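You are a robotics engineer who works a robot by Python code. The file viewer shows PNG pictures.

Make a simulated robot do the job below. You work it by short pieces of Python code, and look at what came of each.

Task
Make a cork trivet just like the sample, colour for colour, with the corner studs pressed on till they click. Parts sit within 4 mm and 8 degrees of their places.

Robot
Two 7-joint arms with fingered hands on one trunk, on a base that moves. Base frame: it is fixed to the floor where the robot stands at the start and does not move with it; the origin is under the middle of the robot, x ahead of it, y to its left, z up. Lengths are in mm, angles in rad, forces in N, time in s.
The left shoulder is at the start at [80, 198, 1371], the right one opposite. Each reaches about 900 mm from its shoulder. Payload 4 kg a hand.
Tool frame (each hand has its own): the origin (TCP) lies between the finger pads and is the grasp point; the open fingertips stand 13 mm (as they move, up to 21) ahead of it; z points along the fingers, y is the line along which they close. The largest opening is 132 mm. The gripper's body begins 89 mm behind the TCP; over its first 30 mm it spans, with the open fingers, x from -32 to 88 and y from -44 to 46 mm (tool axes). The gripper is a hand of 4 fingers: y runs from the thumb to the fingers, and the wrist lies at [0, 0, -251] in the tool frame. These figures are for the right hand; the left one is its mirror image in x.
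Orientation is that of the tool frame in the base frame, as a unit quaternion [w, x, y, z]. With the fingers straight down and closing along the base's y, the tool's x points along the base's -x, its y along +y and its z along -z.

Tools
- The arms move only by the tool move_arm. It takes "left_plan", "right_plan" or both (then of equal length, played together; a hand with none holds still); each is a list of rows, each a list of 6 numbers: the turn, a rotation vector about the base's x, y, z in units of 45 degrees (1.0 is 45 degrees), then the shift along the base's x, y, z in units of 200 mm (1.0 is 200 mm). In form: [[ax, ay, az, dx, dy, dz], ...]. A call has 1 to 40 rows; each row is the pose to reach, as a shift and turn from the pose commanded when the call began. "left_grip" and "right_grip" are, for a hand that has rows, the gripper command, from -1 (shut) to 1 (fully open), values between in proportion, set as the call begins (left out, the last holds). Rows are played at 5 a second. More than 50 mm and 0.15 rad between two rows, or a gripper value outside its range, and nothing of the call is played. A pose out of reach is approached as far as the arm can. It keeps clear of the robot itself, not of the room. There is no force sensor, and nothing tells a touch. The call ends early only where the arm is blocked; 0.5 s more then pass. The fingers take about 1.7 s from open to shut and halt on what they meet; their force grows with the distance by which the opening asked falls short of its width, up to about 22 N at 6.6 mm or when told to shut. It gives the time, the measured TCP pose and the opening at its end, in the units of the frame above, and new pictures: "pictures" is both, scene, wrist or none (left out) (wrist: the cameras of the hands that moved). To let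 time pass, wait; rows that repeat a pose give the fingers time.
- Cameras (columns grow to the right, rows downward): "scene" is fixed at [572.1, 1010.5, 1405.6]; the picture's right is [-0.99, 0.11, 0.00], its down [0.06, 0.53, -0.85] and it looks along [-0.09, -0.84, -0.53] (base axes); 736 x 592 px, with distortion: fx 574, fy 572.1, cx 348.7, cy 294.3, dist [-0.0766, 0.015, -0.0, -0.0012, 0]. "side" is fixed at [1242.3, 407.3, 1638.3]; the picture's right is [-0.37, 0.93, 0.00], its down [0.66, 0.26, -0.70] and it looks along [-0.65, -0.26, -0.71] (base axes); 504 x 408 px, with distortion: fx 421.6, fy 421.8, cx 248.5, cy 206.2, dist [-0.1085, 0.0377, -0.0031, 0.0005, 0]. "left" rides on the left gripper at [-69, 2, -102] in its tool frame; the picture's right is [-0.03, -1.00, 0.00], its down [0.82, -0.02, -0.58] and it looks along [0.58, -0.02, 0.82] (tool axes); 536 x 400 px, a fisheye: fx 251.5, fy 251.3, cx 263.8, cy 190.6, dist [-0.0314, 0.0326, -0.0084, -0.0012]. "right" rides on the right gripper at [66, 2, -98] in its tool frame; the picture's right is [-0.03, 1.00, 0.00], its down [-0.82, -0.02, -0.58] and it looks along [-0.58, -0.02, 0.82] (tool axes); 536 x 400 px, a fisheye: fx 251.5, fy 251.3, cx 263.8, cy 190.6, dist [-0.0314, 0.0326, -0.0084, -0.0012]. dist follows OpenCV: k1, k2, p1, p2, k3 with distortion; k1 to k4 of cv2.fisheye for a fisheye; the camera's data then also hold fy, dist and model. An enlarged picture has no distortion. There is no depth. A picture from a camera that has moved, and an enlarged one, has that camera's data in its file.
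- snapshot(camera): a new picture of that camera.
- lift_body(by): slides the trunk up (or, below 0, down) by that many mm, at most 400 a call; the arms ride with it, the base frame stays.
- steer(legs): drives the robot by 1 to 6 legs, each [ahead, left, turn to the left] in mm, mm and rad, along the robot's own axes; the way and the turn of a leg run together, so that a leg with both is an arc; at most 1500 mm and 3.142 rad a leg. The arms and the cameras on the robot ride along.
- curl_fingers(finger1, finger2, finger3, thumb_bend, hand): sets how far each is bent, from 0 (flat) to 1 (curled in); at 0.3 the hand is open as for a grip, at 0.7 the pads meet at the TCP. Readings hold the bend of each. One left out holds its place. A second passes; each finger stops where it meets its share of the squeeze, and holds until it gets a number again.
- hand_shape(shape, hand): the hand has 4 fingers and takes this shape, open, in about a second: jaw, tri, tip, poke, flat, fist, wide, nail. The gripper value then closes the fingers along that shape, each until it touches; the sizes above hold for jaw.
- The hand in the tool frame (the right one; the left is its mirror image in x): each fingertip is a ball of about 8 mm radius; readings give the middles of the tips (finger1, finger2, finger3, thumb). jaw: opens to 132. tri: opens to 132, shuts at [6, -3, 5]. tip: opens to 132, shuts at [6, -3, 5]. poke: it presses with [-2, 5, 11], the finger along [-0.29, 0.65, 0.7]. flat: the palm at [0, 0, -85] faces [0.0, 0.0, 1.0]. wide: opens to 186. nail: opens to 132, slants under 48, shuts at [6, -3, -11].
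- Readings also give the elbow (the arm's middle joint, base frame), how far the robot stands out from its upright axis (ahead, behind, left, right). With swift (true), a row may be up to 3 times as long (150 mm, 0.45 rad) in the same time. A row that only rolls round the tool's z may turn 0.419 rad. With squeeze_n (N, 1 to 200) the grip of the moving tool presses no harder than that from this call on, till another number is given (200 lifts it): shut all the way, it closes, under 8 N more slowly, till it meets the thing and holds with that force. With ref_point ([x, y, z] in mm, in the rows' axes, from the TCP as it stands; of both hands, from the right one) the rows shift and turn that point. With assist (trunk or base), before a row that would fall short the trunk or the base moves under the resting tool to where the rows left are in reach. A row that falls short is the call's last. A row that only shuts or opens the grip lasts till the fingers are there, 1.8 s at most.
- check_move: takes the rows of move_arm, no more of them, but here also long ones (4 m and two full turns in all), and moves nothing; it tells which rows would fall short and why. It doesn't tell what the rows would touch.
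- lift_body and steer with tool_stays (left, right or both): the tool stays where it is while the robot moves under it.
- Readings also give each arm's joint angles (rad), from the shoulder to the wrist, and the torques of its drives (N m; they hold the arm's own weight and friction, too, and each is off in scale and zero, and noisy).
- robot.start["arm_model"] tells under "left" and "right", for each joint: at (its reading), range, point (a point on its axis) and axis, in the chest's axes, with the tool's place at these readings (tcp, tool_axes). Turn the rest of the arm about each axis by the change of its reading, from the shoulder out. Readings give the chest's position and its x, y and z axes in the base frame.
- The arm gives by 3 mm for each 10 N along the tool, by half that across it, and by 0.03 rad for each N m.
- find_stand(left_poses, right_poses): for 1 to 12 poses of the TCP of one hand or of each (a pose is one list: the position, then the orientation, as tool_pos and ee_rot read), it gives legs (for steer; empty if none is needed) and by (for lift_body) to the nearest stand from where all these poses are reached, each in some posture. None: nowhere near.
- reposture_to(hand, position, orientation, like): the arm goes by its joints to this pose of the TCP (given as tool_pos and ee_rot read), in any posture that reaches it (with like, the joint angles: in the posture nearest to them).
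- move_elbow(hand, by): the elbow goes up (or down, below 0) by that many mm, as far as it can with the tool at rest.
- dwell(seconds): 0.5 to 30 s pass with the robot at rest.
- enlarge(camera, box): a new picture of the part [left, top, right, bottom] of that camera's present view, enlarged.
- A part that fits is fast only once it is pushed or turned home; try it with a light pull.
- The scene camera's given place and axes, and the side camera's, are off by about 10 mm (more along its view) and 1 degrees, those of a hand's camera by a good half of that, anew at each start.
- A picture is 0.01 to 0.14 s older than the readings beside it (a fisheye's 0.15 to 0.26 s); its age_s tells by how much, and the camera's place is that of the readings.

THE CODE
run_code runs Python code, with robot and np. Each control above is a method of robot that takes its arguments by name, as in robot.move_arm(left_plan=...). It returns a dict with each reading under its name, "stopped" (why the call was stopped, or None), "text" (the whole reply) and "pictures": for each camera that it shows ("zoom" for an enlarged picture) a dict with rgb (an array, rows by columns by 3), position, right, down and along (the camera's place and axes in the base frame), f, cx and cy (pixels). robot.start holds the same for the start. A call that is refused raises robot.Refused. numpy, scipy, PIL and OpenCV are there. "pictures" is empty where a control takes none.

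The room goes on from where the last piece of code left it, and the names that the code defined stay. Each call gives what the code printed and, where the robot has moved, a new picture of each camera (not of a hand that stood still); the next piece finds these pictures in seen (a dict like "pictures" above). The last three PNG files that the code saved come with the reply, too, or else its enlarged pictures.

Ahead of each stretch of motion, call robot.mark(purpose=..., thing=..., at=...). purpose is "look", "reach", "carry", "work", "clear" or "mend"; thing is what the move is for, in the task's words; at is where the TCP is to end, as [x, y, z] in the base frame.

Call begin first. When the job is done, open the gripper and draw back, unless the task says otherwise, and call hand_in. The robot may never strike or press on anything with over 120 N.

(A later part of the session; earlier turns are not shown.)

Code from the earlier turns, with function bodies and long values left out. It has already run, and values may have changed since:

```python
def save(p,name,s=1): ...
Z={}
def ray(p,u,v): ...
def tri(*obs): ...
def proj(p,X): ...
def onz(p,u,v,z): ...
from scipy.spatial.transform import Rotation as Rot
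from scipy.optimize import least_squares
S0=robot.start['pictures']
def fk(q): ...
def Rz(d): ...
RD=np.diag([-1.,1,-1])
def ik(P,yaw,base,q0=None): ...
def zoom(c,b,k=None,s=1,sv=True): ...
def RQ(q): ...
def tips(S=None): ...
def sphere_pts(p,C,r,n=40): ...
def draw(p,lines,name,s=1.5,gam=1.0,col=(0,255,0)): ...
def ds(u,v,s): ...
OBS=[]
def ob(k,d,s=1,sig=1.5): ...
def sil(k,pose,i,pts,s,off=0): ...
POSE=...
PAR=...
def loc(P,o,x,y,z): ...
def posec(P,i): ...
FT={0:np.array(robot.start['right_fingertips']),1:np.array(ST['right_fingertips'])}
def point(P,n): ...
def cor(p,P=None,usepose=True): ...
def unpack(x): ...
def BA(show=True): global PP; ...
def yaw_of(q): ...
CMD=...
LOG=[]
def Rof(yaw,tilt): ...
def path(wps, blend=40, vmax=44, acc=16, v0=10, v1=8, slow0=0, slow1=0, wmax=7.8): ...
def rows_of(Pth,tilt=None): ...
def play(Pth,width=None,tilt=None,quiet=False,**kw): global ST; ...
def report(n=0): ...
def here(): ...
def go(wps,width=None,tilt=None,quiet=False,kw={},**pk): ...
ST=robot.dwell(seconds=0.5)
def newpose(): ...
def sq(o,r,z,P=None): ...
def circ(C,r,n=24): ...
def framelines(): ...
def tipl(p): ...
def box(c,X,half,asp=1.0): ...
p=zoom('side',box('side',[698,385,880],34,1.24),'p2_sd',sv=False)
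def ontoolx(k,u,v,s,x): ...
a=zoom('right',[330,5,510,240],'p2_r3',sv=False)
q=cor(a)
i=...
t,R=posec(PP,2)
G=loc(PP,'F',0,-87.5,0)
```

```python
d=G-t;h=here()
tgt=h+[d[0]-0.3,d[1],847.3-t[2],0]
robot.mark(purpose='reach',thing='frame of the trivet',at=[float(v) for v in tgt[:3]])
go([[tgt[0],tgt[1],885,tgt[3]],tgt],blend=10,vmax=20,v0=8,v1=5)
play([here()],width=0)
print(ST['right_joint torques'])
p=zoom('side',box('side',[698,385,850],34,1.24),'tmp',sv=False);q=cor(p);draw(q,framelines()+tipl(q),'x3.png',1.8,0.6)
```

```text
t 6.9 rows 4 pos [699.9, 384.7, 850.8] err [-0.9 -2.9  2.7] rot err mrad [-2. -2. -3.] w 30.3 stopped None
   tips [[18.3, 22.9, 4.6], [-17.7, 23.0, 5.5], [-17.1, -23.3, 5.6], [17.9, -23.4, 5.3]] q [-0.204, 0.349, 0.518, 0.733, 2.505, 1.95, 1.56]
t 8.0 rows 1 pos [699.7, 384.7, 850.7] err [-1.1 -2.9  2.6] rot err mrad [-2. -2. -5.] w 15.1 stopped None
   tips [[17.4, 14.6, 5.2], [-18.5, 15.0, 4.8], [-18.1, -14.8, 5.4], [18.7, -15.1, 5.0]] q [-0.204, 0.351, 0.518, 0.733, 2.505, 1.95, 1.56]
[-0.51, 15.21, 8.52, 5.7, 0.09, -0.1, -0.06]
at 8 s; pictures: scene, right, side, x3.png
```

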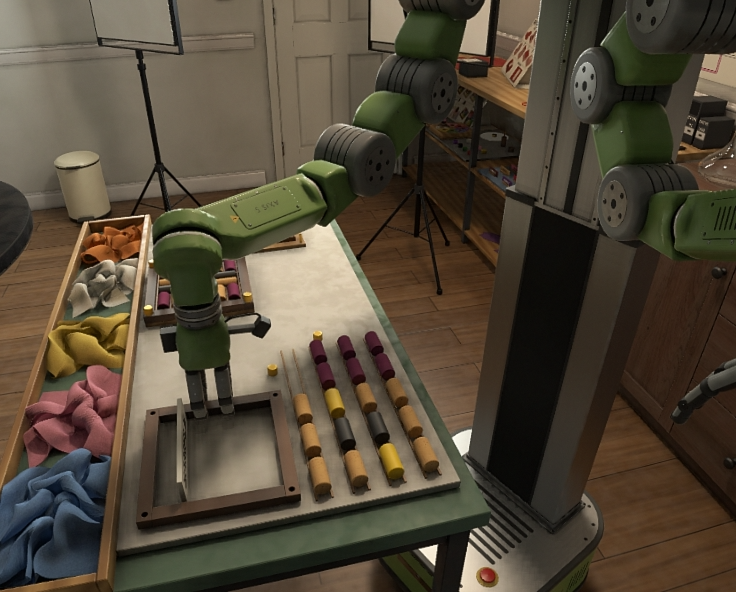

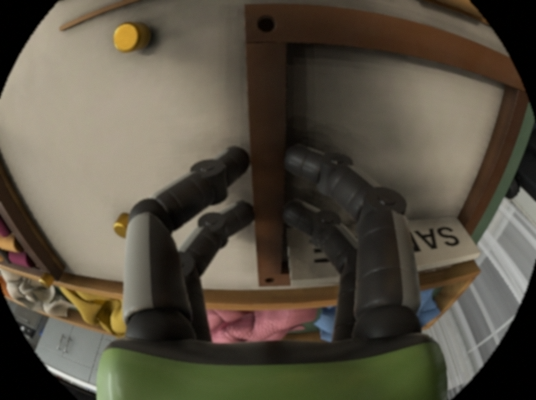

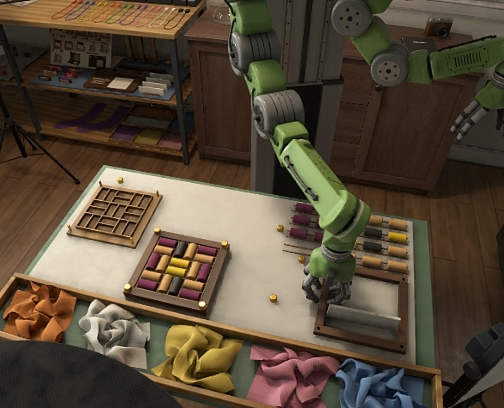

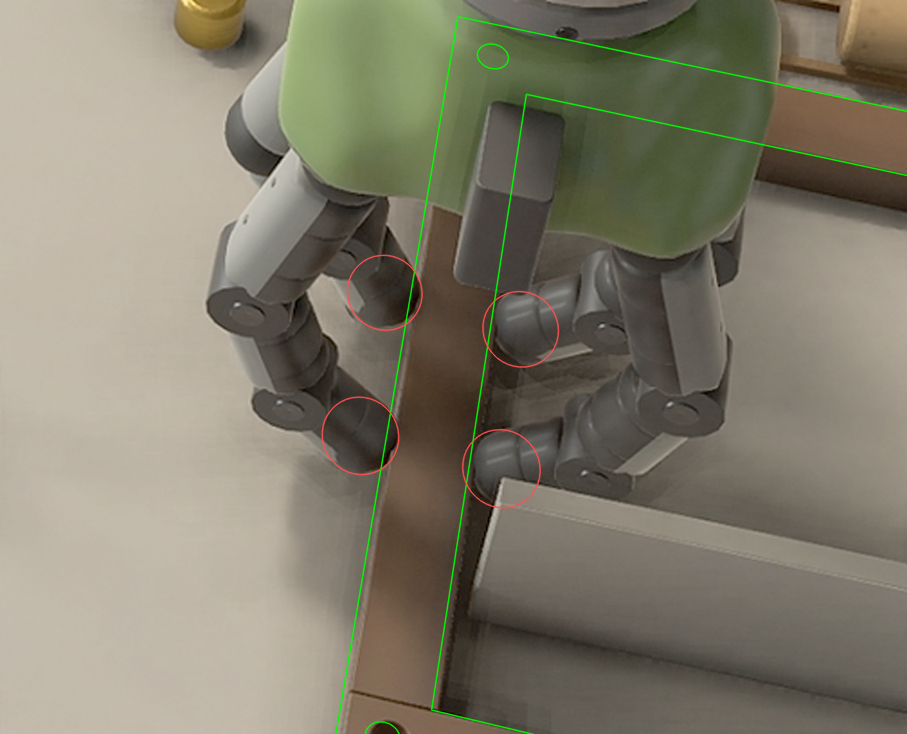

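```python
def fkworld(S):
    a,R,_=fk(S['right_joint angles']);A=np.array(S['chest axes']).T
    return np.array(S['chest position'])+A@a
for c,S in LOG: print(c['p'],S['right_tool_pos'],fkworld(S),S['chest position'],S['right_joint torques'])
i=newpose();print(i)
a=zoom('right',[190,10,350,290],'p3_r',sv=False);a['pose']=i;q=cor(a);draw(q,framelines()+tipl(q),'x1.png',1.8,0.6)
a=zoom('right',[215,130,315,230],'p3_r2',sv=False);a['pose']=i;q=cor(a);draw(q,framelines()+tipl(q),'x2.png',1.6,0.55)
p=zoom('scene',box('scene',[698,385,850],45,1.24),'p3_sc',sv=False);q=cor(p);draw(q,framelines()+tipl(q),'x3.png',1.4,0.5)
```

```text
[699.2  384.74 902.49] [698.5, 381.4, 902.5] [698.61 381.18 904.03] [148.2, 171.1, 1368.2] [-0.29, 15.35, 8.69, 6.7, 0.11, -0.05, -0.05]
[700.78 387.59 848.11] [699.9, 384.7, 850.8] [699.24 383.57 850.44] [148.2, 171.1, 1368.2] [-0.21, 14.63, 8.75, 6.37, -0.03, -0.03, -0.07]
[700.78 387.59 848.11] [699.7, 384.7, 850.7] [699.96 384.31 851.48] [148.1, 171.2, 1368.2] [-0.51, 15.21, 8.52, 5.7, 0.09, -0.1, -0.06]
3
at 8 s; pictures: x1.png, x2.png, x3.png
```

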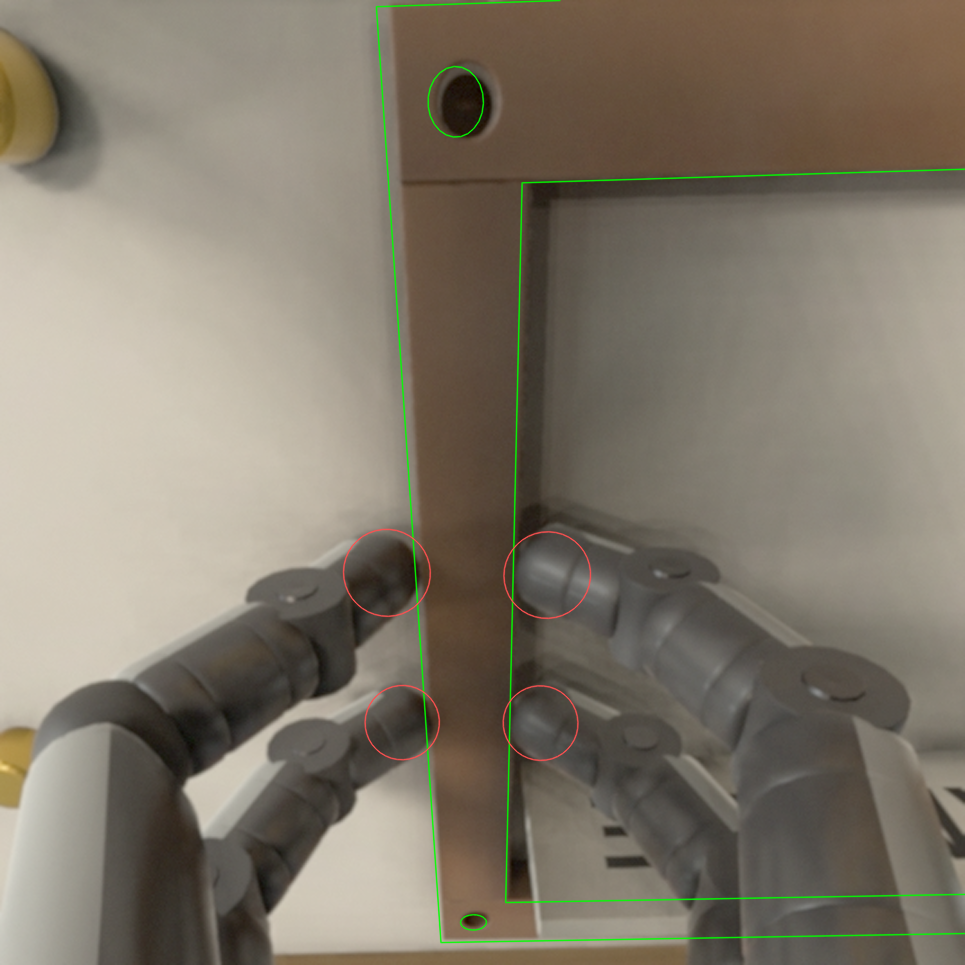

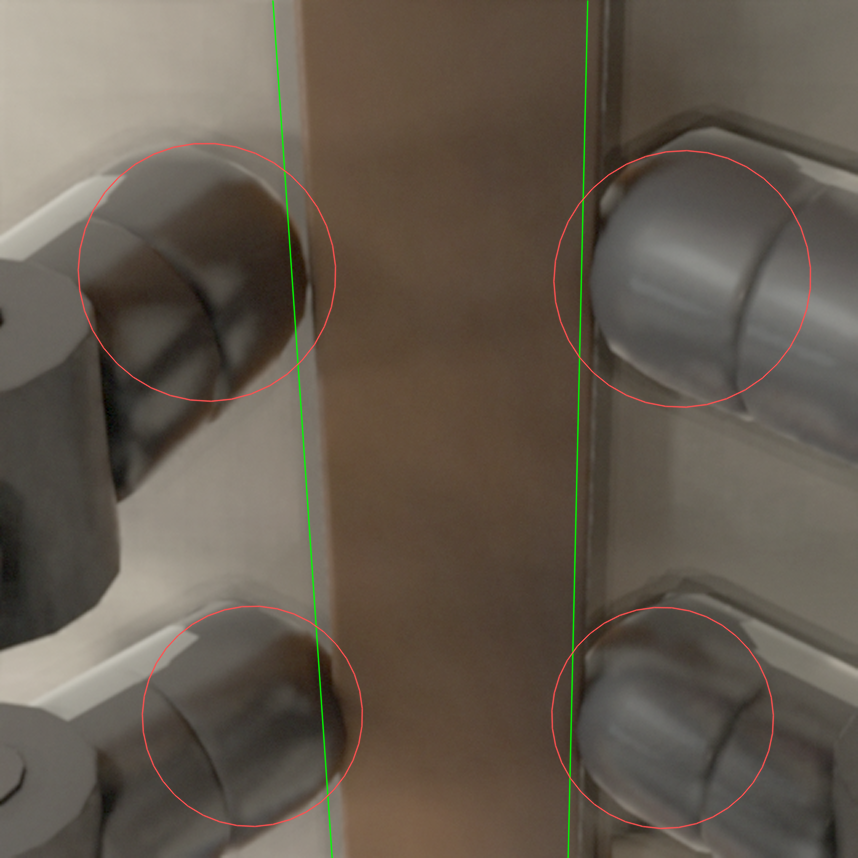

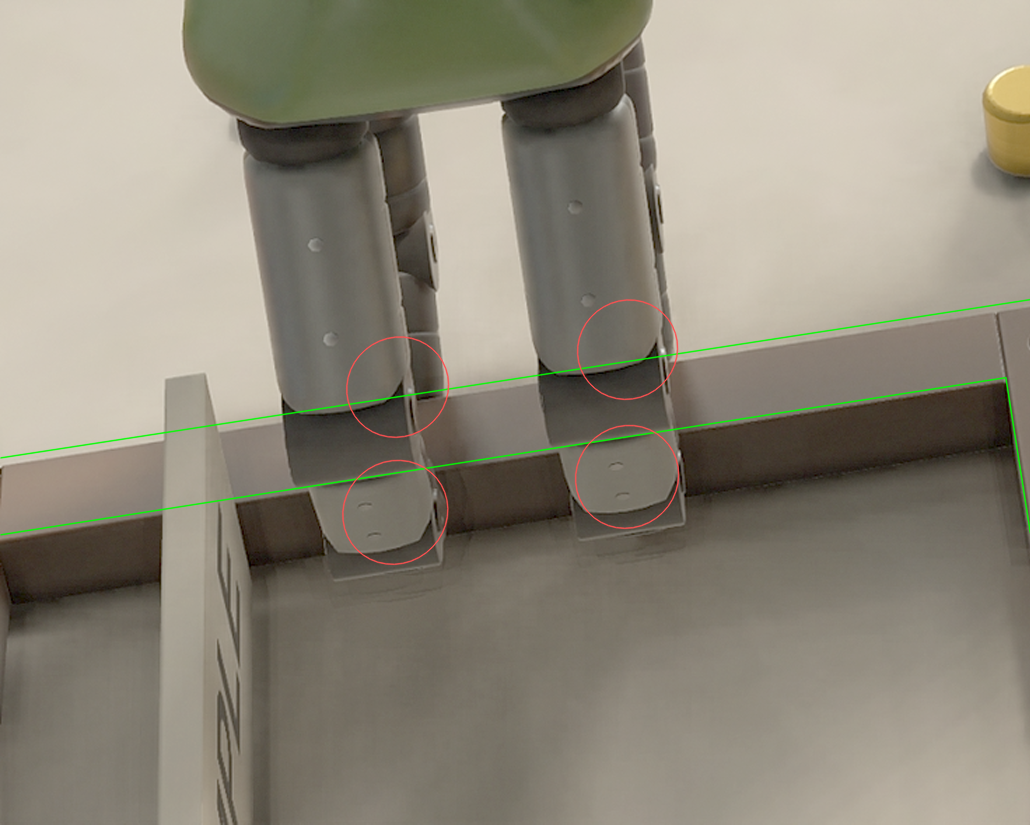

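```python
robot.mark(purpose='carry',thing='frame of the trivet',at=[667.8,-281.0,860.0])
go([here()+[0,0,16,0]],vmax=8,v0=4,v1=4)
a=zoom('scene',[125,365,315,535],'L1_sc',sv=False);draw(cor(a),framelines(),'x1.png',1.4,0.6)
a=zoom('side',[305,240,420,360],'L1_sd',sv=False);draw(cor(a),framelines(),'x2.png',1.9,0.6)
```

```text
t 9.1 rows 3 pos [701.6, 383.8, 865.1] err [ 0.8 -3.8  1. ] rot err mrad [-4. -2. -3.] w 15.4 stopped None
   tips [[17.7, 13.6, 5.0], [-17.7, 13.7, 4.2], [-18.2, -14.1, 4.2], [18.4, -12.3, 4.1]] q [-0.204, 0.335, 0.562, 0.745, 2.471, 2.009, 1.527]
at 9 s; pictures: scene, right, side, x1.png, x2.png
```

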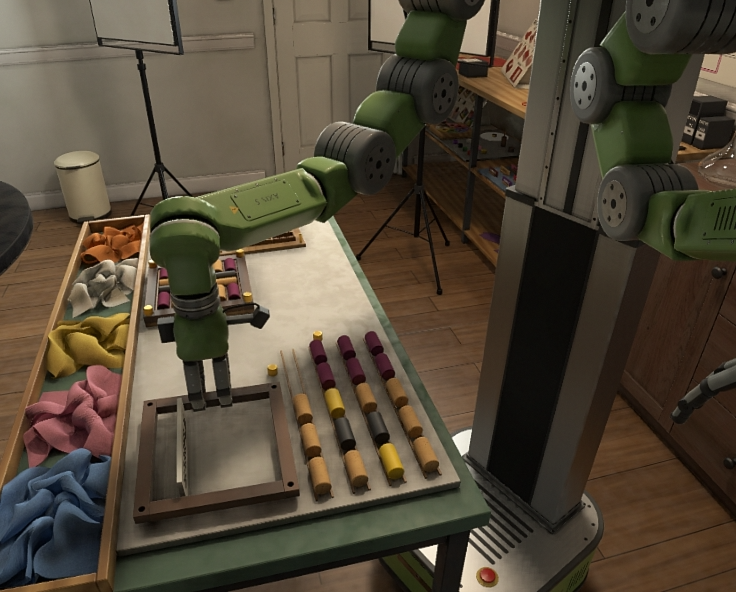

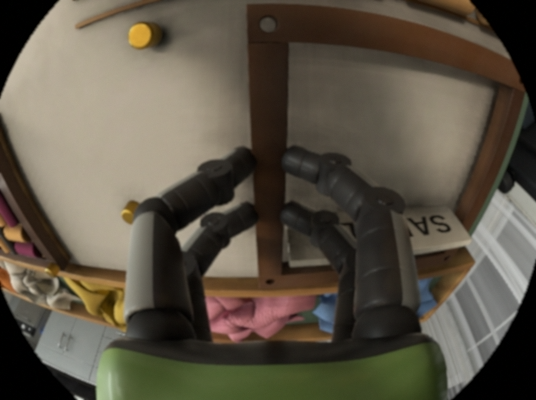

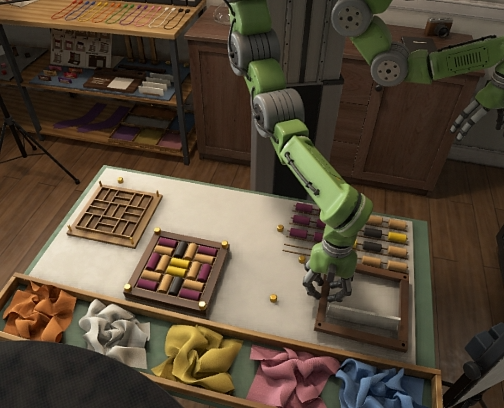

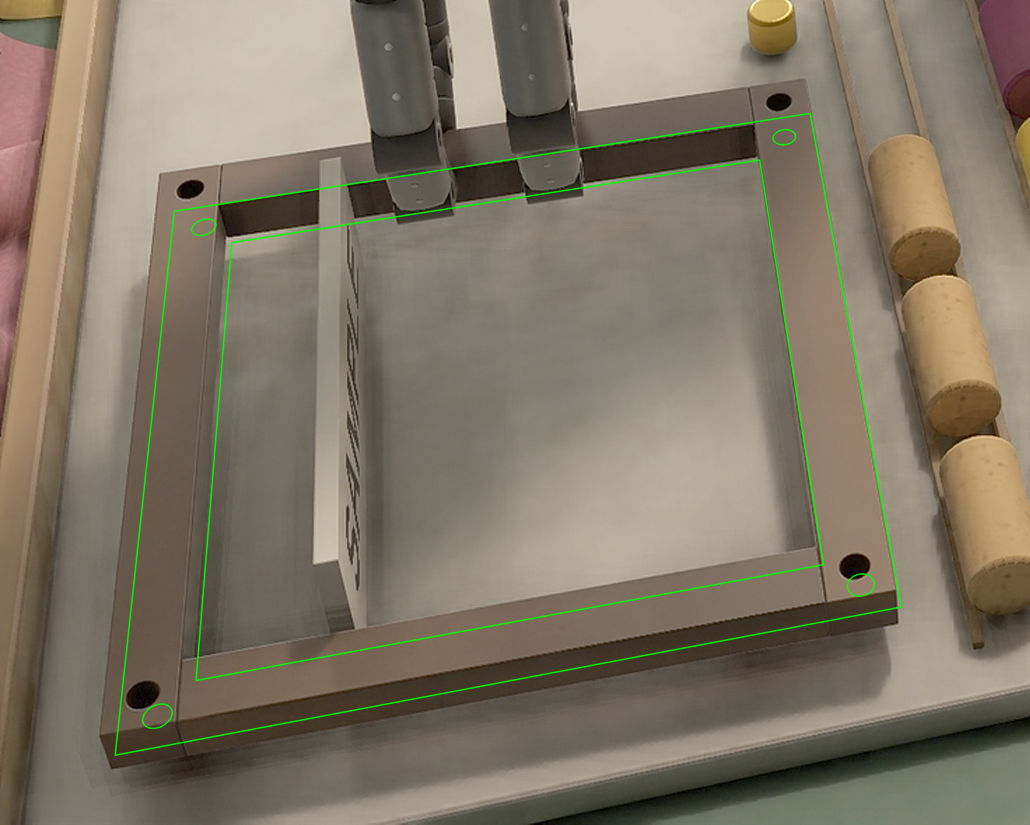

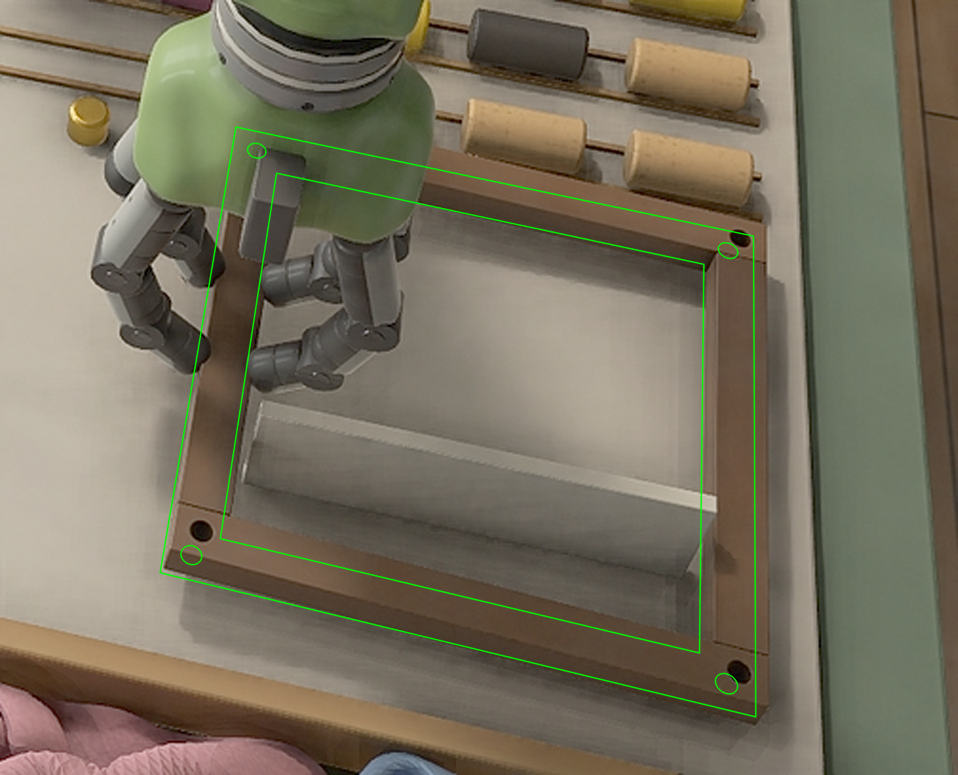

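```python
def fitframe(obs,x0):
    s=PP['s'][0];Lc={'--':(-s,-s),'-+':(-s,s),'+-':(s,-s),'++':(s,s)}
    C={k:cor(Z[k]) for k,_,_ in obs}
    def W(x,n): return x[:3]+Rot.from_rotvec(x[3:]).as_matrix()@np.r_[Lc[n],0]
    def f(x): return np.concatenate([proj(C[k],W(x,n))[0]-ds(u,v,sc) for k,sc,d in obs for n,(u,v) in d.items()])
    r=least_squares(f,x0,x_scale=[1,1,1,.01,.01,.01])
    H={n:W(r.x,n) for n in Lc};print('centre',r.x[:3],'rot deg',np.degrees(r.x[3:]),'res',np.round(r.fun,1))
    for n in H: print(' ',n,H[n])
    return r.x,H
x,H=fitframe([('L1_sc',1.4,{'--':(779,101),'-+':(854,566),'+-':(190,189),'++':(143,694)}),('L1_sd',1.9,{'-+':(739,238),'+-':(201,531),'++':(738,671)})],np.r_[690,471,860,0,0,.11])
Rf=Rot.from_rotvec(x[3:]).as_matrix()
for n in ['sg0','sg1']: print(n,Rf.T@(PP[n]-x[:3]))
print(PP['z0']+PP['hF'])
```

```text
centre [691.12 472.67 861.18] rot deg [-2.14 -0.3   6.22] res [-0.1  0.2  0.4 -0.2  0.2 -0.5  0.2 -0.2  0.3  0.2 -0.1  0.5  0.2  0.9]
  -- [613.77 376.48 864.18]
  -+ [594.89 549.95 857.61]
  +- [787.35 395.4  864.75]
  ++ [768.47 568.86 858.18]
sg0 [ 42.   -75.31  14.66]
sg1 [38.06 73.96 20.12]
[847.91]
at 9 s; pictures: none, as the robot has not moved
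```

```python
def hand_for(xf,Cn,yawn):
    # hand command that brings the held frame (pose xf) level to centre Cn with yaw yawn
    Rf=Rot.from_rotvec(xf[3:]).as_matrix();D=Rz(yawn)@Rf.T
    t=np.array(ST['right_tool_pos']);tn=Cn+D@(t-xf[:3])
    Rn=D@CMD['R'];M=Rn@RD.T
    z=M[:,2];tilt=np.array([-z[1],z[0]]);Y=Rot.from_rotvec([tilt[0],tilt[1],0]).as_matrix().T@M
    return np.r_[CMD['p']+tn-t,np.degrees(np.arctan2(Y[1,0],Y[0,0]))],tilt
ZPIN=PP['z0'][0]+PP['hp'][0]+PP['hpin'][0];print(ZPIN)
tgt,tilt=hand_for(x,np.r_[PP['T'][:2],ZPIN+16+PP['hF'][0]],PP['T'][2]);print(tgt,tilt)
h=here()
Pth=path([h+[0,0,85,0],[tgt[0],tgt[1],935,tgt[3]],tgt],blend=[(32,80),(90,30)],vmax=38,acc=7,v0=10,v1=5,slow0=45)
print(len(Pth),Pth[:8])
rows=[]
for j,w in enumerate(Pth):
    f=np.clip((j-6)/(len(Pth)-10),0,1);R=Rof(w[3],tilt*f)
    rows.append([float(v) for v in np.r_[Rot.from_matrix(R@CMD['R'].T).as_rotvec()/(np.pi/4),(w[:3]-CMD['p'])/200]])
print(robot.check_move(right_plan=rows)['text'])
ST=robot.move_arm(right_plan=rows)
CMD.update(p=Pth[-1,:3].copy(),yaw=Pth[-1,3],tilt=tilt,R=Rof(Pth[-1,3],tilt));LOG.append((dict(CMD),{k:v for k,v in ST.items() if k!='pictures'}));report(len(rows))
def traylines(P=None):
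    P=P or PP;g=lambda k:P[k][0];Ls=[sq('T',g('o'),g('hp'),P)]
    for a,b in zip(sq('T',g('s'),g('hp'),P)[:4],sq('T',g('s'),g('hp')+g('hpin'),P)[:4]): Ls.append(np.array([a,b]))
    Ls.append(sq('T',g('g'),g('hp')+g('hw'),P))
    return Ls
a=zoom('scene',[195,165,325,270],'L2_sc',sv=False);draw(cor(a),traylines(),'x1.png',1.4,0.7)
a=zoom('side',[55,150,175,255],'L2_sd',sv=False);draw(cor(a),traylines(),'x2.png',1.9,0.7)
```

```text
864.3876803596546
[ 668.08 -279.49  893.6     8.51] [0.04 0.01]
27 [[700.78 387.59 874.04   6.47]
 [700.78 387.59 883.97   6.47]
 [700.78 387.59 893.9    6.47]
 [700.78 387.59 903.83   6.47]
 [700.78 387.59 914.53   6.47]
 [700.56 383.25 930.17   6.48]
 [699.59 363.44 942.11   6.54]
 [698.13 333.52 946.96   6.63]]
every row is in reach
right fingertips at the last pose, as now bent (base frame): [[648.0, -272.0, 890.0], [684.0, -266.0, 891.0], [688.0, -294.0, 890.0], [652.0, -298.0, 890.0]]
t 15.7 rows 27 pos [667.5, -283.8, 895.4] err [-0.6 -4.3  1.8] rot err mrad [ 1.  0. -6.] w 15.4 stopped None
   tips [[18.0, 13.6, 3.8], [-17.7, 13.7, 4.2], [-18.2, -14.1, 4.2], [18.4, -12.3, 4.1]] q [1.281, 0.086, 0.939, 0.653, 2.44, 2.112, -0.045]
at 16 s; pictures: scene, right, side, x1.png, x2.png
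```

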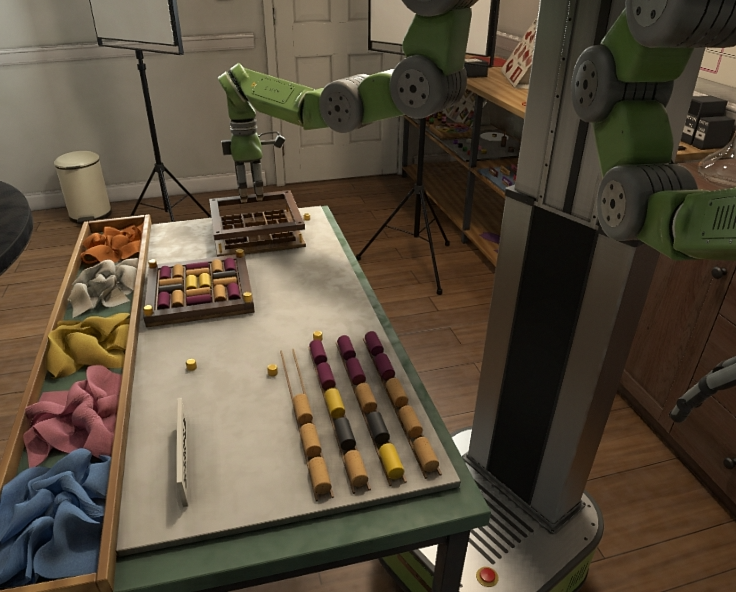

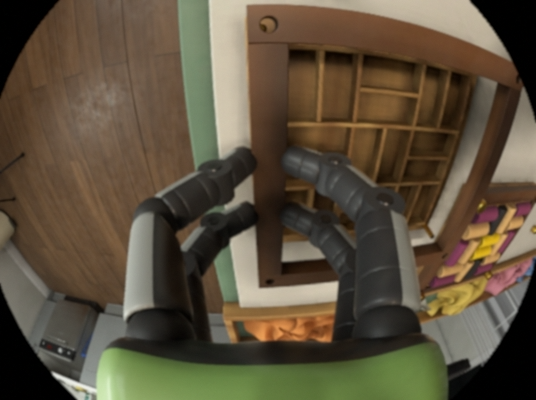

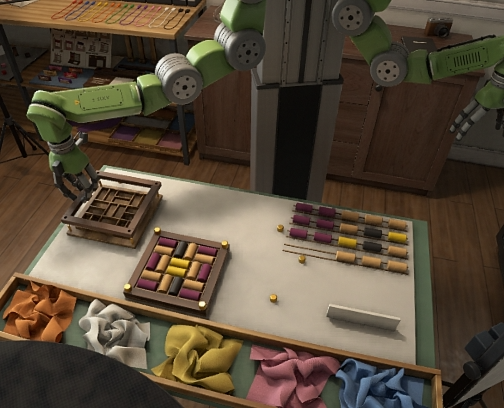

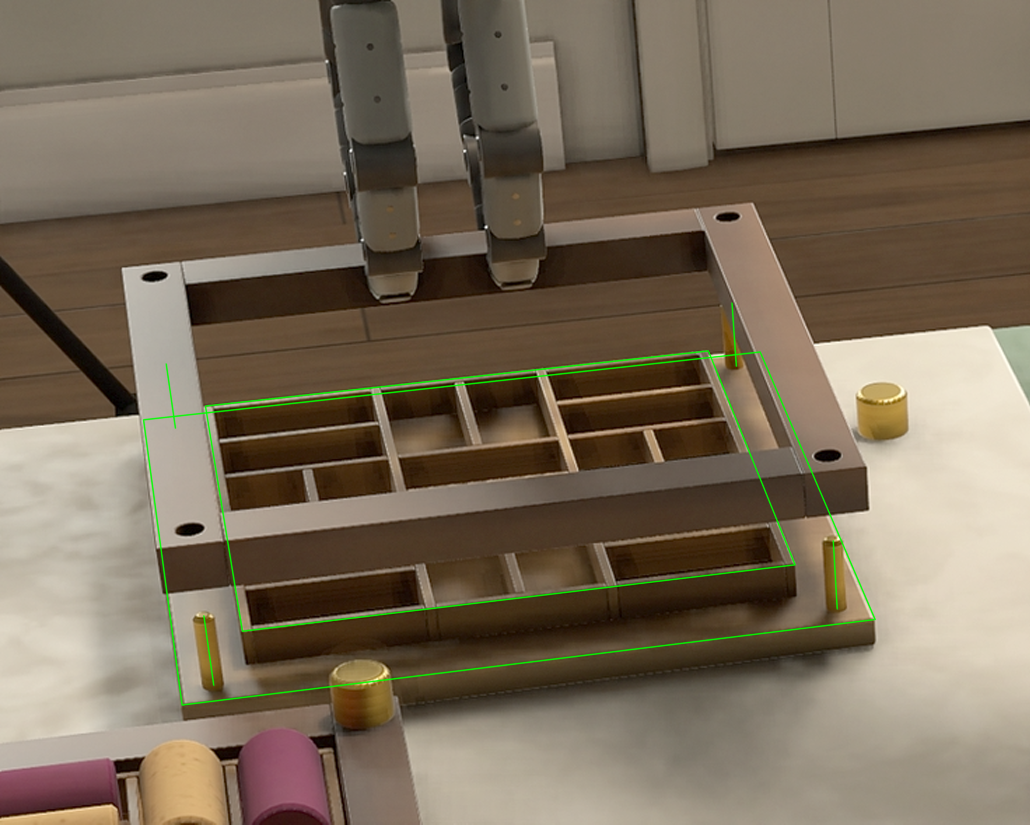

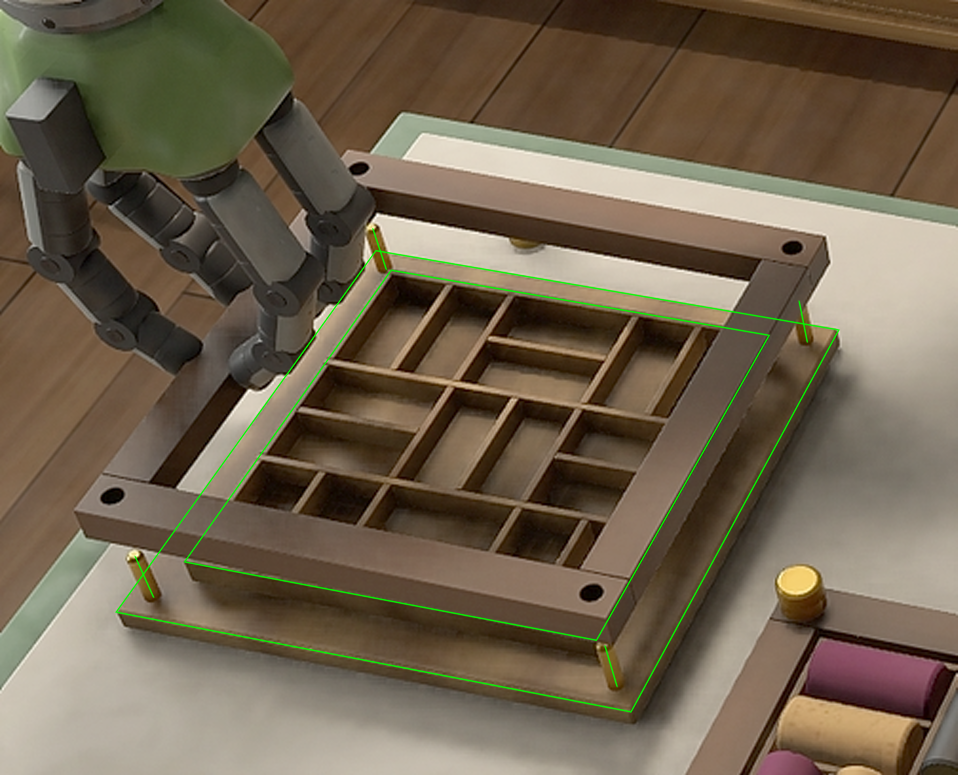

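```python
x,H=fitframe([('L2_sc',1.4,{'--':(727.5,216.5),'-+':(827,455.5),'+-':(154,276),'++':(189.5,529)}),('L2_sd',1.9,{'--':(359,169),'-+':(792,247),'+-':(112,496),'++':(591,593)})],np.r_[655,-195,890,0,0,.14])
for n in H: print(n,H[n]-point(PP,'p'+n))
for n,o in {'--':[(cor(Z['b']),524,172),(cor(Z['e']),192,73)],'-+':[(cor(Z['b']),598,344),(cor(Z['e']),432,113)],'+-':[(cor(Z['b']),114,217),(cor(Z['e']),59,256)],'++':[(cor(Z['b']),142,399),(cor(Z['e']),323,305)]}.items(): print('direct',n,H[n]-tri(*o)[0])
i=newpose();print(i)
def gridlines(P=None):
    P=P or PP;g=P['g'][0]-1.1;z=P['hp'][0]+P['hw'][0];b=g*2/3;Ls=[]
    for k in range(4):
        c=-g+k*b;Ls.append(np.array([loc(P,'T',c,t,z) for t in np.linspace(-g,g,8)]));Ls.append(np.array([loc(P,'T',t,c,z) for t in np.linspace(-g,g,8)]))
    return Ls
a=zoom('right',[235,0,300,65],'p4_r0',sv=False);a['pose']=i;q=cor(a);draw(q,traylines()[1:5]+[(circ(H['--'],3.7),(255,80,80))],'x1.png',1.2,0.7)
a=zoom('right',[275,30,475,230],'p4_r1',sv=False);a['pose']=i;q=cor(a);draw(q,gridlines(),'x2.png',1.9,0.7)
```

```text
centre [ 654.99 -193.26  892.48] rot deg [-0.78  0.06  7.98] res [ 0.2 -0.3  0.4 -0.3  0.5 -0.5 -0.1 -0.4 -0.3  0.5  0.2  0.8  0.2  1.   0.3  0.6]
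  -- [ 580.66 -291.83  893.83]
  -+ [ 556.41 -118.93  891.47]
  +- [ 753.58 -267.58  893.49]
  ++ [729.33 -94.68 891.12]
-- [-0.72  1.87 29.44]
-+ [ 0.12  1.98 27.08]
+- [-0.6   1.04 29.1 ]
++ [ 0.24  1.14 26.74]
direct -- [-0.81  2.09 29.57]
direct -+ [ 0.29  1.08 26.56]
direct +- [-0.55  1.37 29.45]
direct ++ [ 0.75  0.79 26.43]
4
at 16 s; pictures: x1.png, x2.png
```

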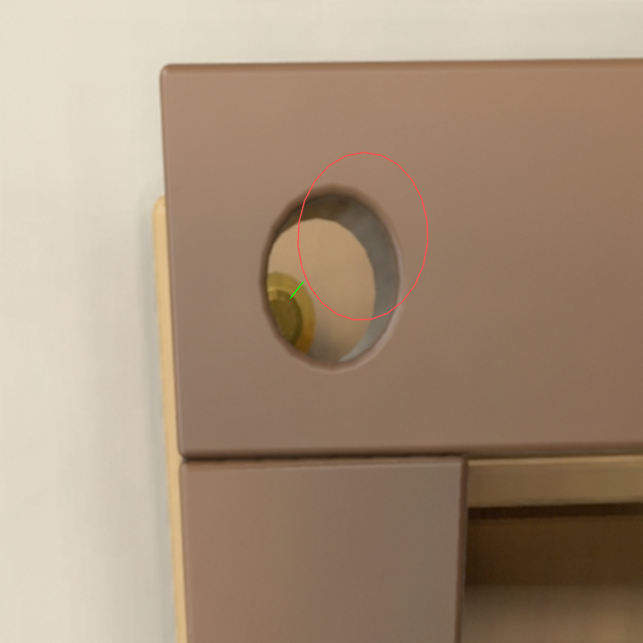

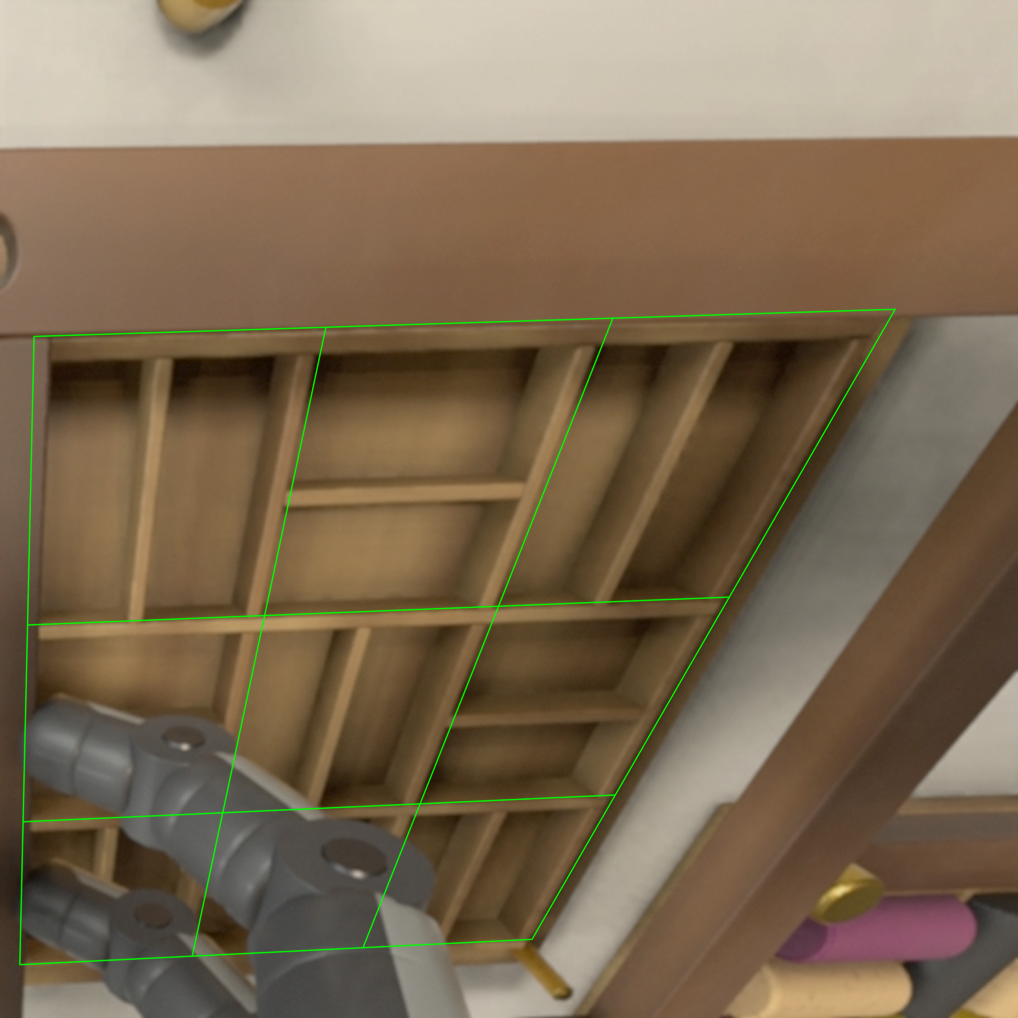

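```python
tgt,tilt=hand_for(x,np.r_[PP['T'][:2]+[-0.1,0.2],ZPIN+1+PP['hF'][0]],PP['T'][2]);print(tgt-here(),tilt)
go([tgt],tilt=tilt,vmax=6,v0=5,v1=3)
a=zoom('scene',[195,165,325,270],'L3_sc',sv=False);draw(cor(a),[],'x1.png',1.4,0.7)
a=zoom('side',[55,150,175,255],'L3_sd',sv=False);draw(cor(a),[],'x2.png',1.9,0.7)
a=zoom('right',[235,0,300,65],'p5_r0',sv=False);q=cor(a);draw(q,[],'x3.png',1.2,0.7)
```

```text
[  0.58  -1.28 -14.67   0.28] [0.05 0.01]
t 16.6 rows 3 pos [668.0, -285.2, 880.1] err [-0.7 -4.4  1.2] rot err mrad [ 3. -1. -5.] w 15.4 stopped None
   tips [[18.0, 13.6, 3.8], [-17.7, 13.7, 4.2], [-18.2, -14.1, 4.2], [18.4, -12.3, 4.1]] q [1.288, 0.12, 0.883, 0.634, 2.473, 2.072, -0.037]
at 17 s; pictures: scene, right, side, x1.png, x2.png, x3.png
```

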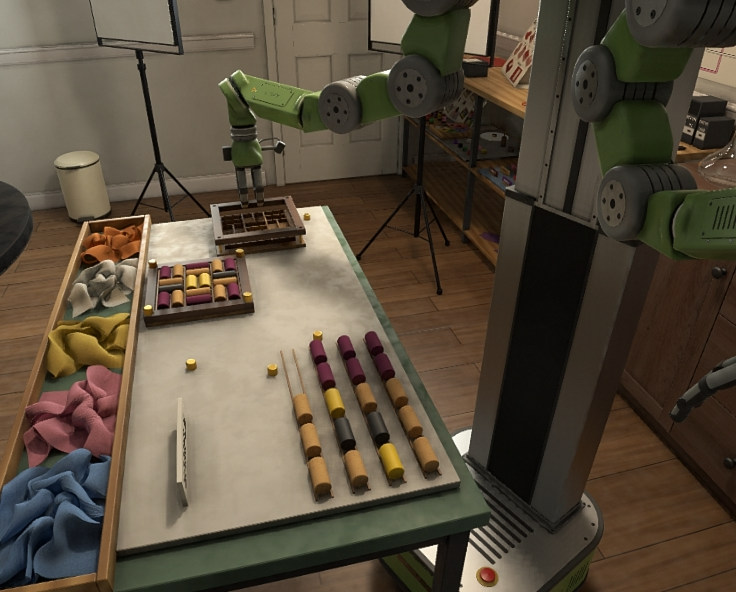

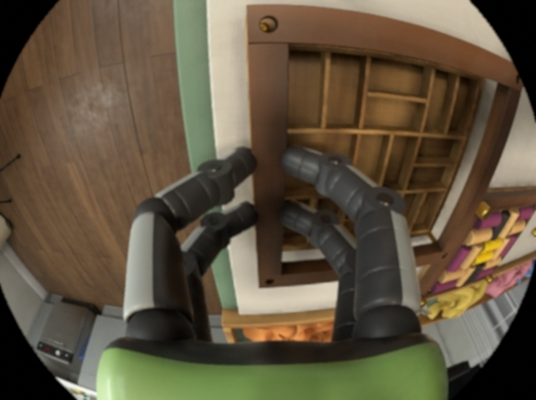

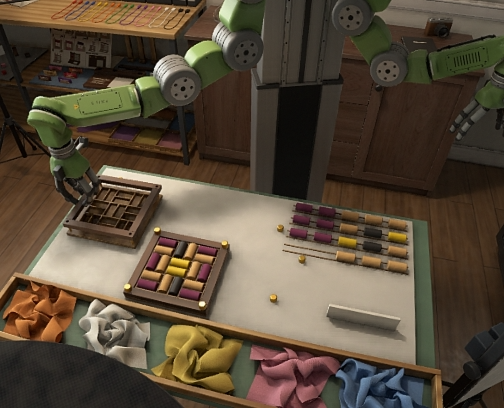

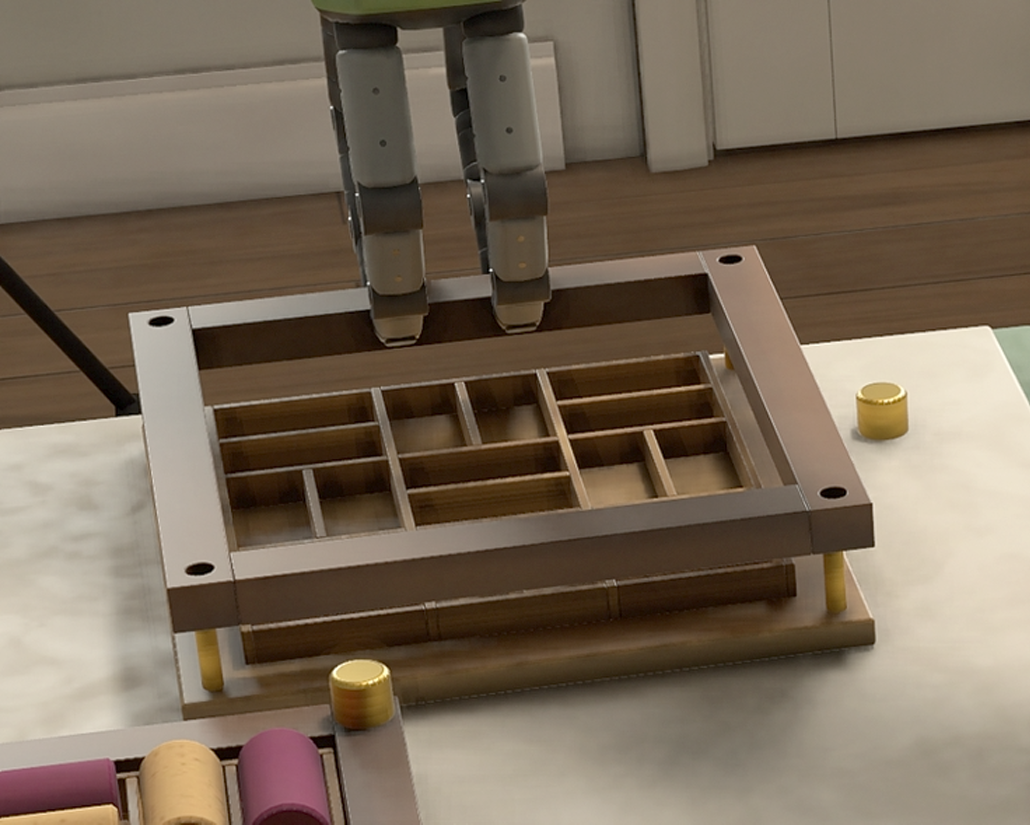

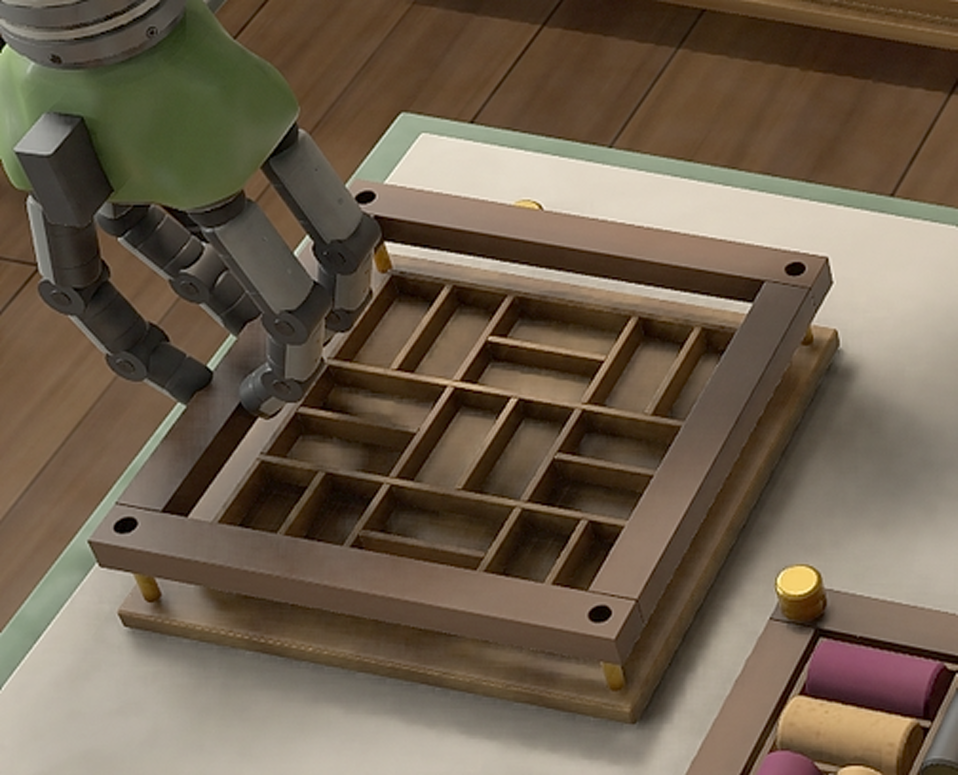

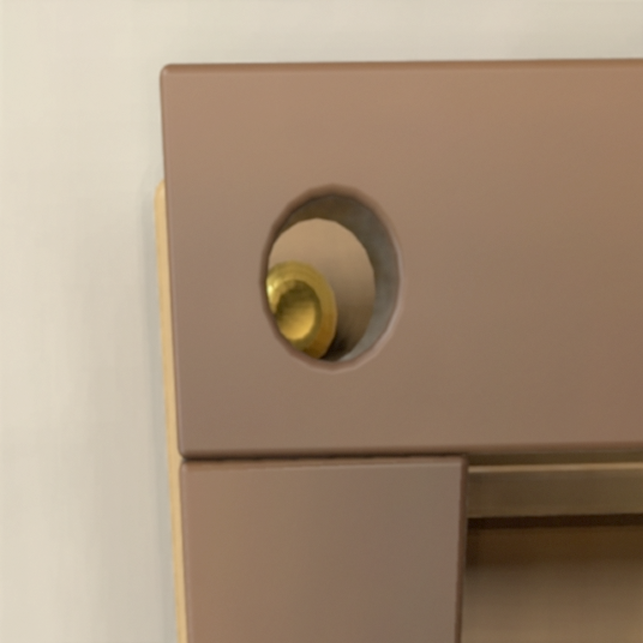

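```python
x,H=fitframe([('L3_sc',1.4,{'--':(730,259.5),'-+':(833,492.5),'+-':(161,321),'++':(199.5,569)}),('L3_sd',1.9,{'--':(365,197),'-+':(795,269),'+-':(125,525),'++':(600,614)})],np.r_[655,-195,880,0,0,.14])
for n in H: print(n,H[n]-point(PP,'p'+n))
```

```text
centre [ 654.44 -194.    879.08] rot deg [0.04 0.13 8.37] res [ 0.3 -0.5  0.3 -0.1  0.2 -0.4  0.2 -0.5  0.   0.7  0.1  0.5  0.2  1.  -0.   0.8]
  -- [ 580.77 -293.08  879.19]
  -+ [ 555.36 -120.33  879.35]
  +- [ 753.52 -267.67  878.81]
  ++ [728.11 -94.92 878.97]
-- [-0.61  0.63 14.8 ]
-+ [-0.93  0.58 14.96]
+- [-0.65  0.95 14.42]
++ [-0.98  0.9  14.58]
at 17 s; pictures: none, as the robot has not moved
```

```python
h=here()
play([h+[0.9,-0.9,-1,-0.1],h+[0.9,-0.9,-5,-0.1],h+[0.9,-0.9,-11,-0.1],h+[0.9,-0.9,-16,-0.1]])
print(ST['right_joint torques'])
a=zoom('scene',[195,165,325,270],'L4_sc',sv=False);draw(cor(a),[],'x1.png',1.4,0.7)
```

```text
t 17.9 rows 4 pos [669.5, -284.5, 863.8] err [-0.1 -2.8  0.9] rot err mrad [ 3. -1. -4.] w 15.4 stopped None
   tips [[18.0, 13.6, 3.8], [-17.7, 13.7, 4.2], [-18.2, -14.1, 4.2], [18.4, -12.3, 4.1]] q [1.285, 0.143, 0.827, 0.63, 2.505, 2.016, -0.005]
[-0.37, 14.52, 8.45, 6.61, 0.31, 0.02, -0.07]
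at 18 s; pictures: scene, right, side, x1.png
```

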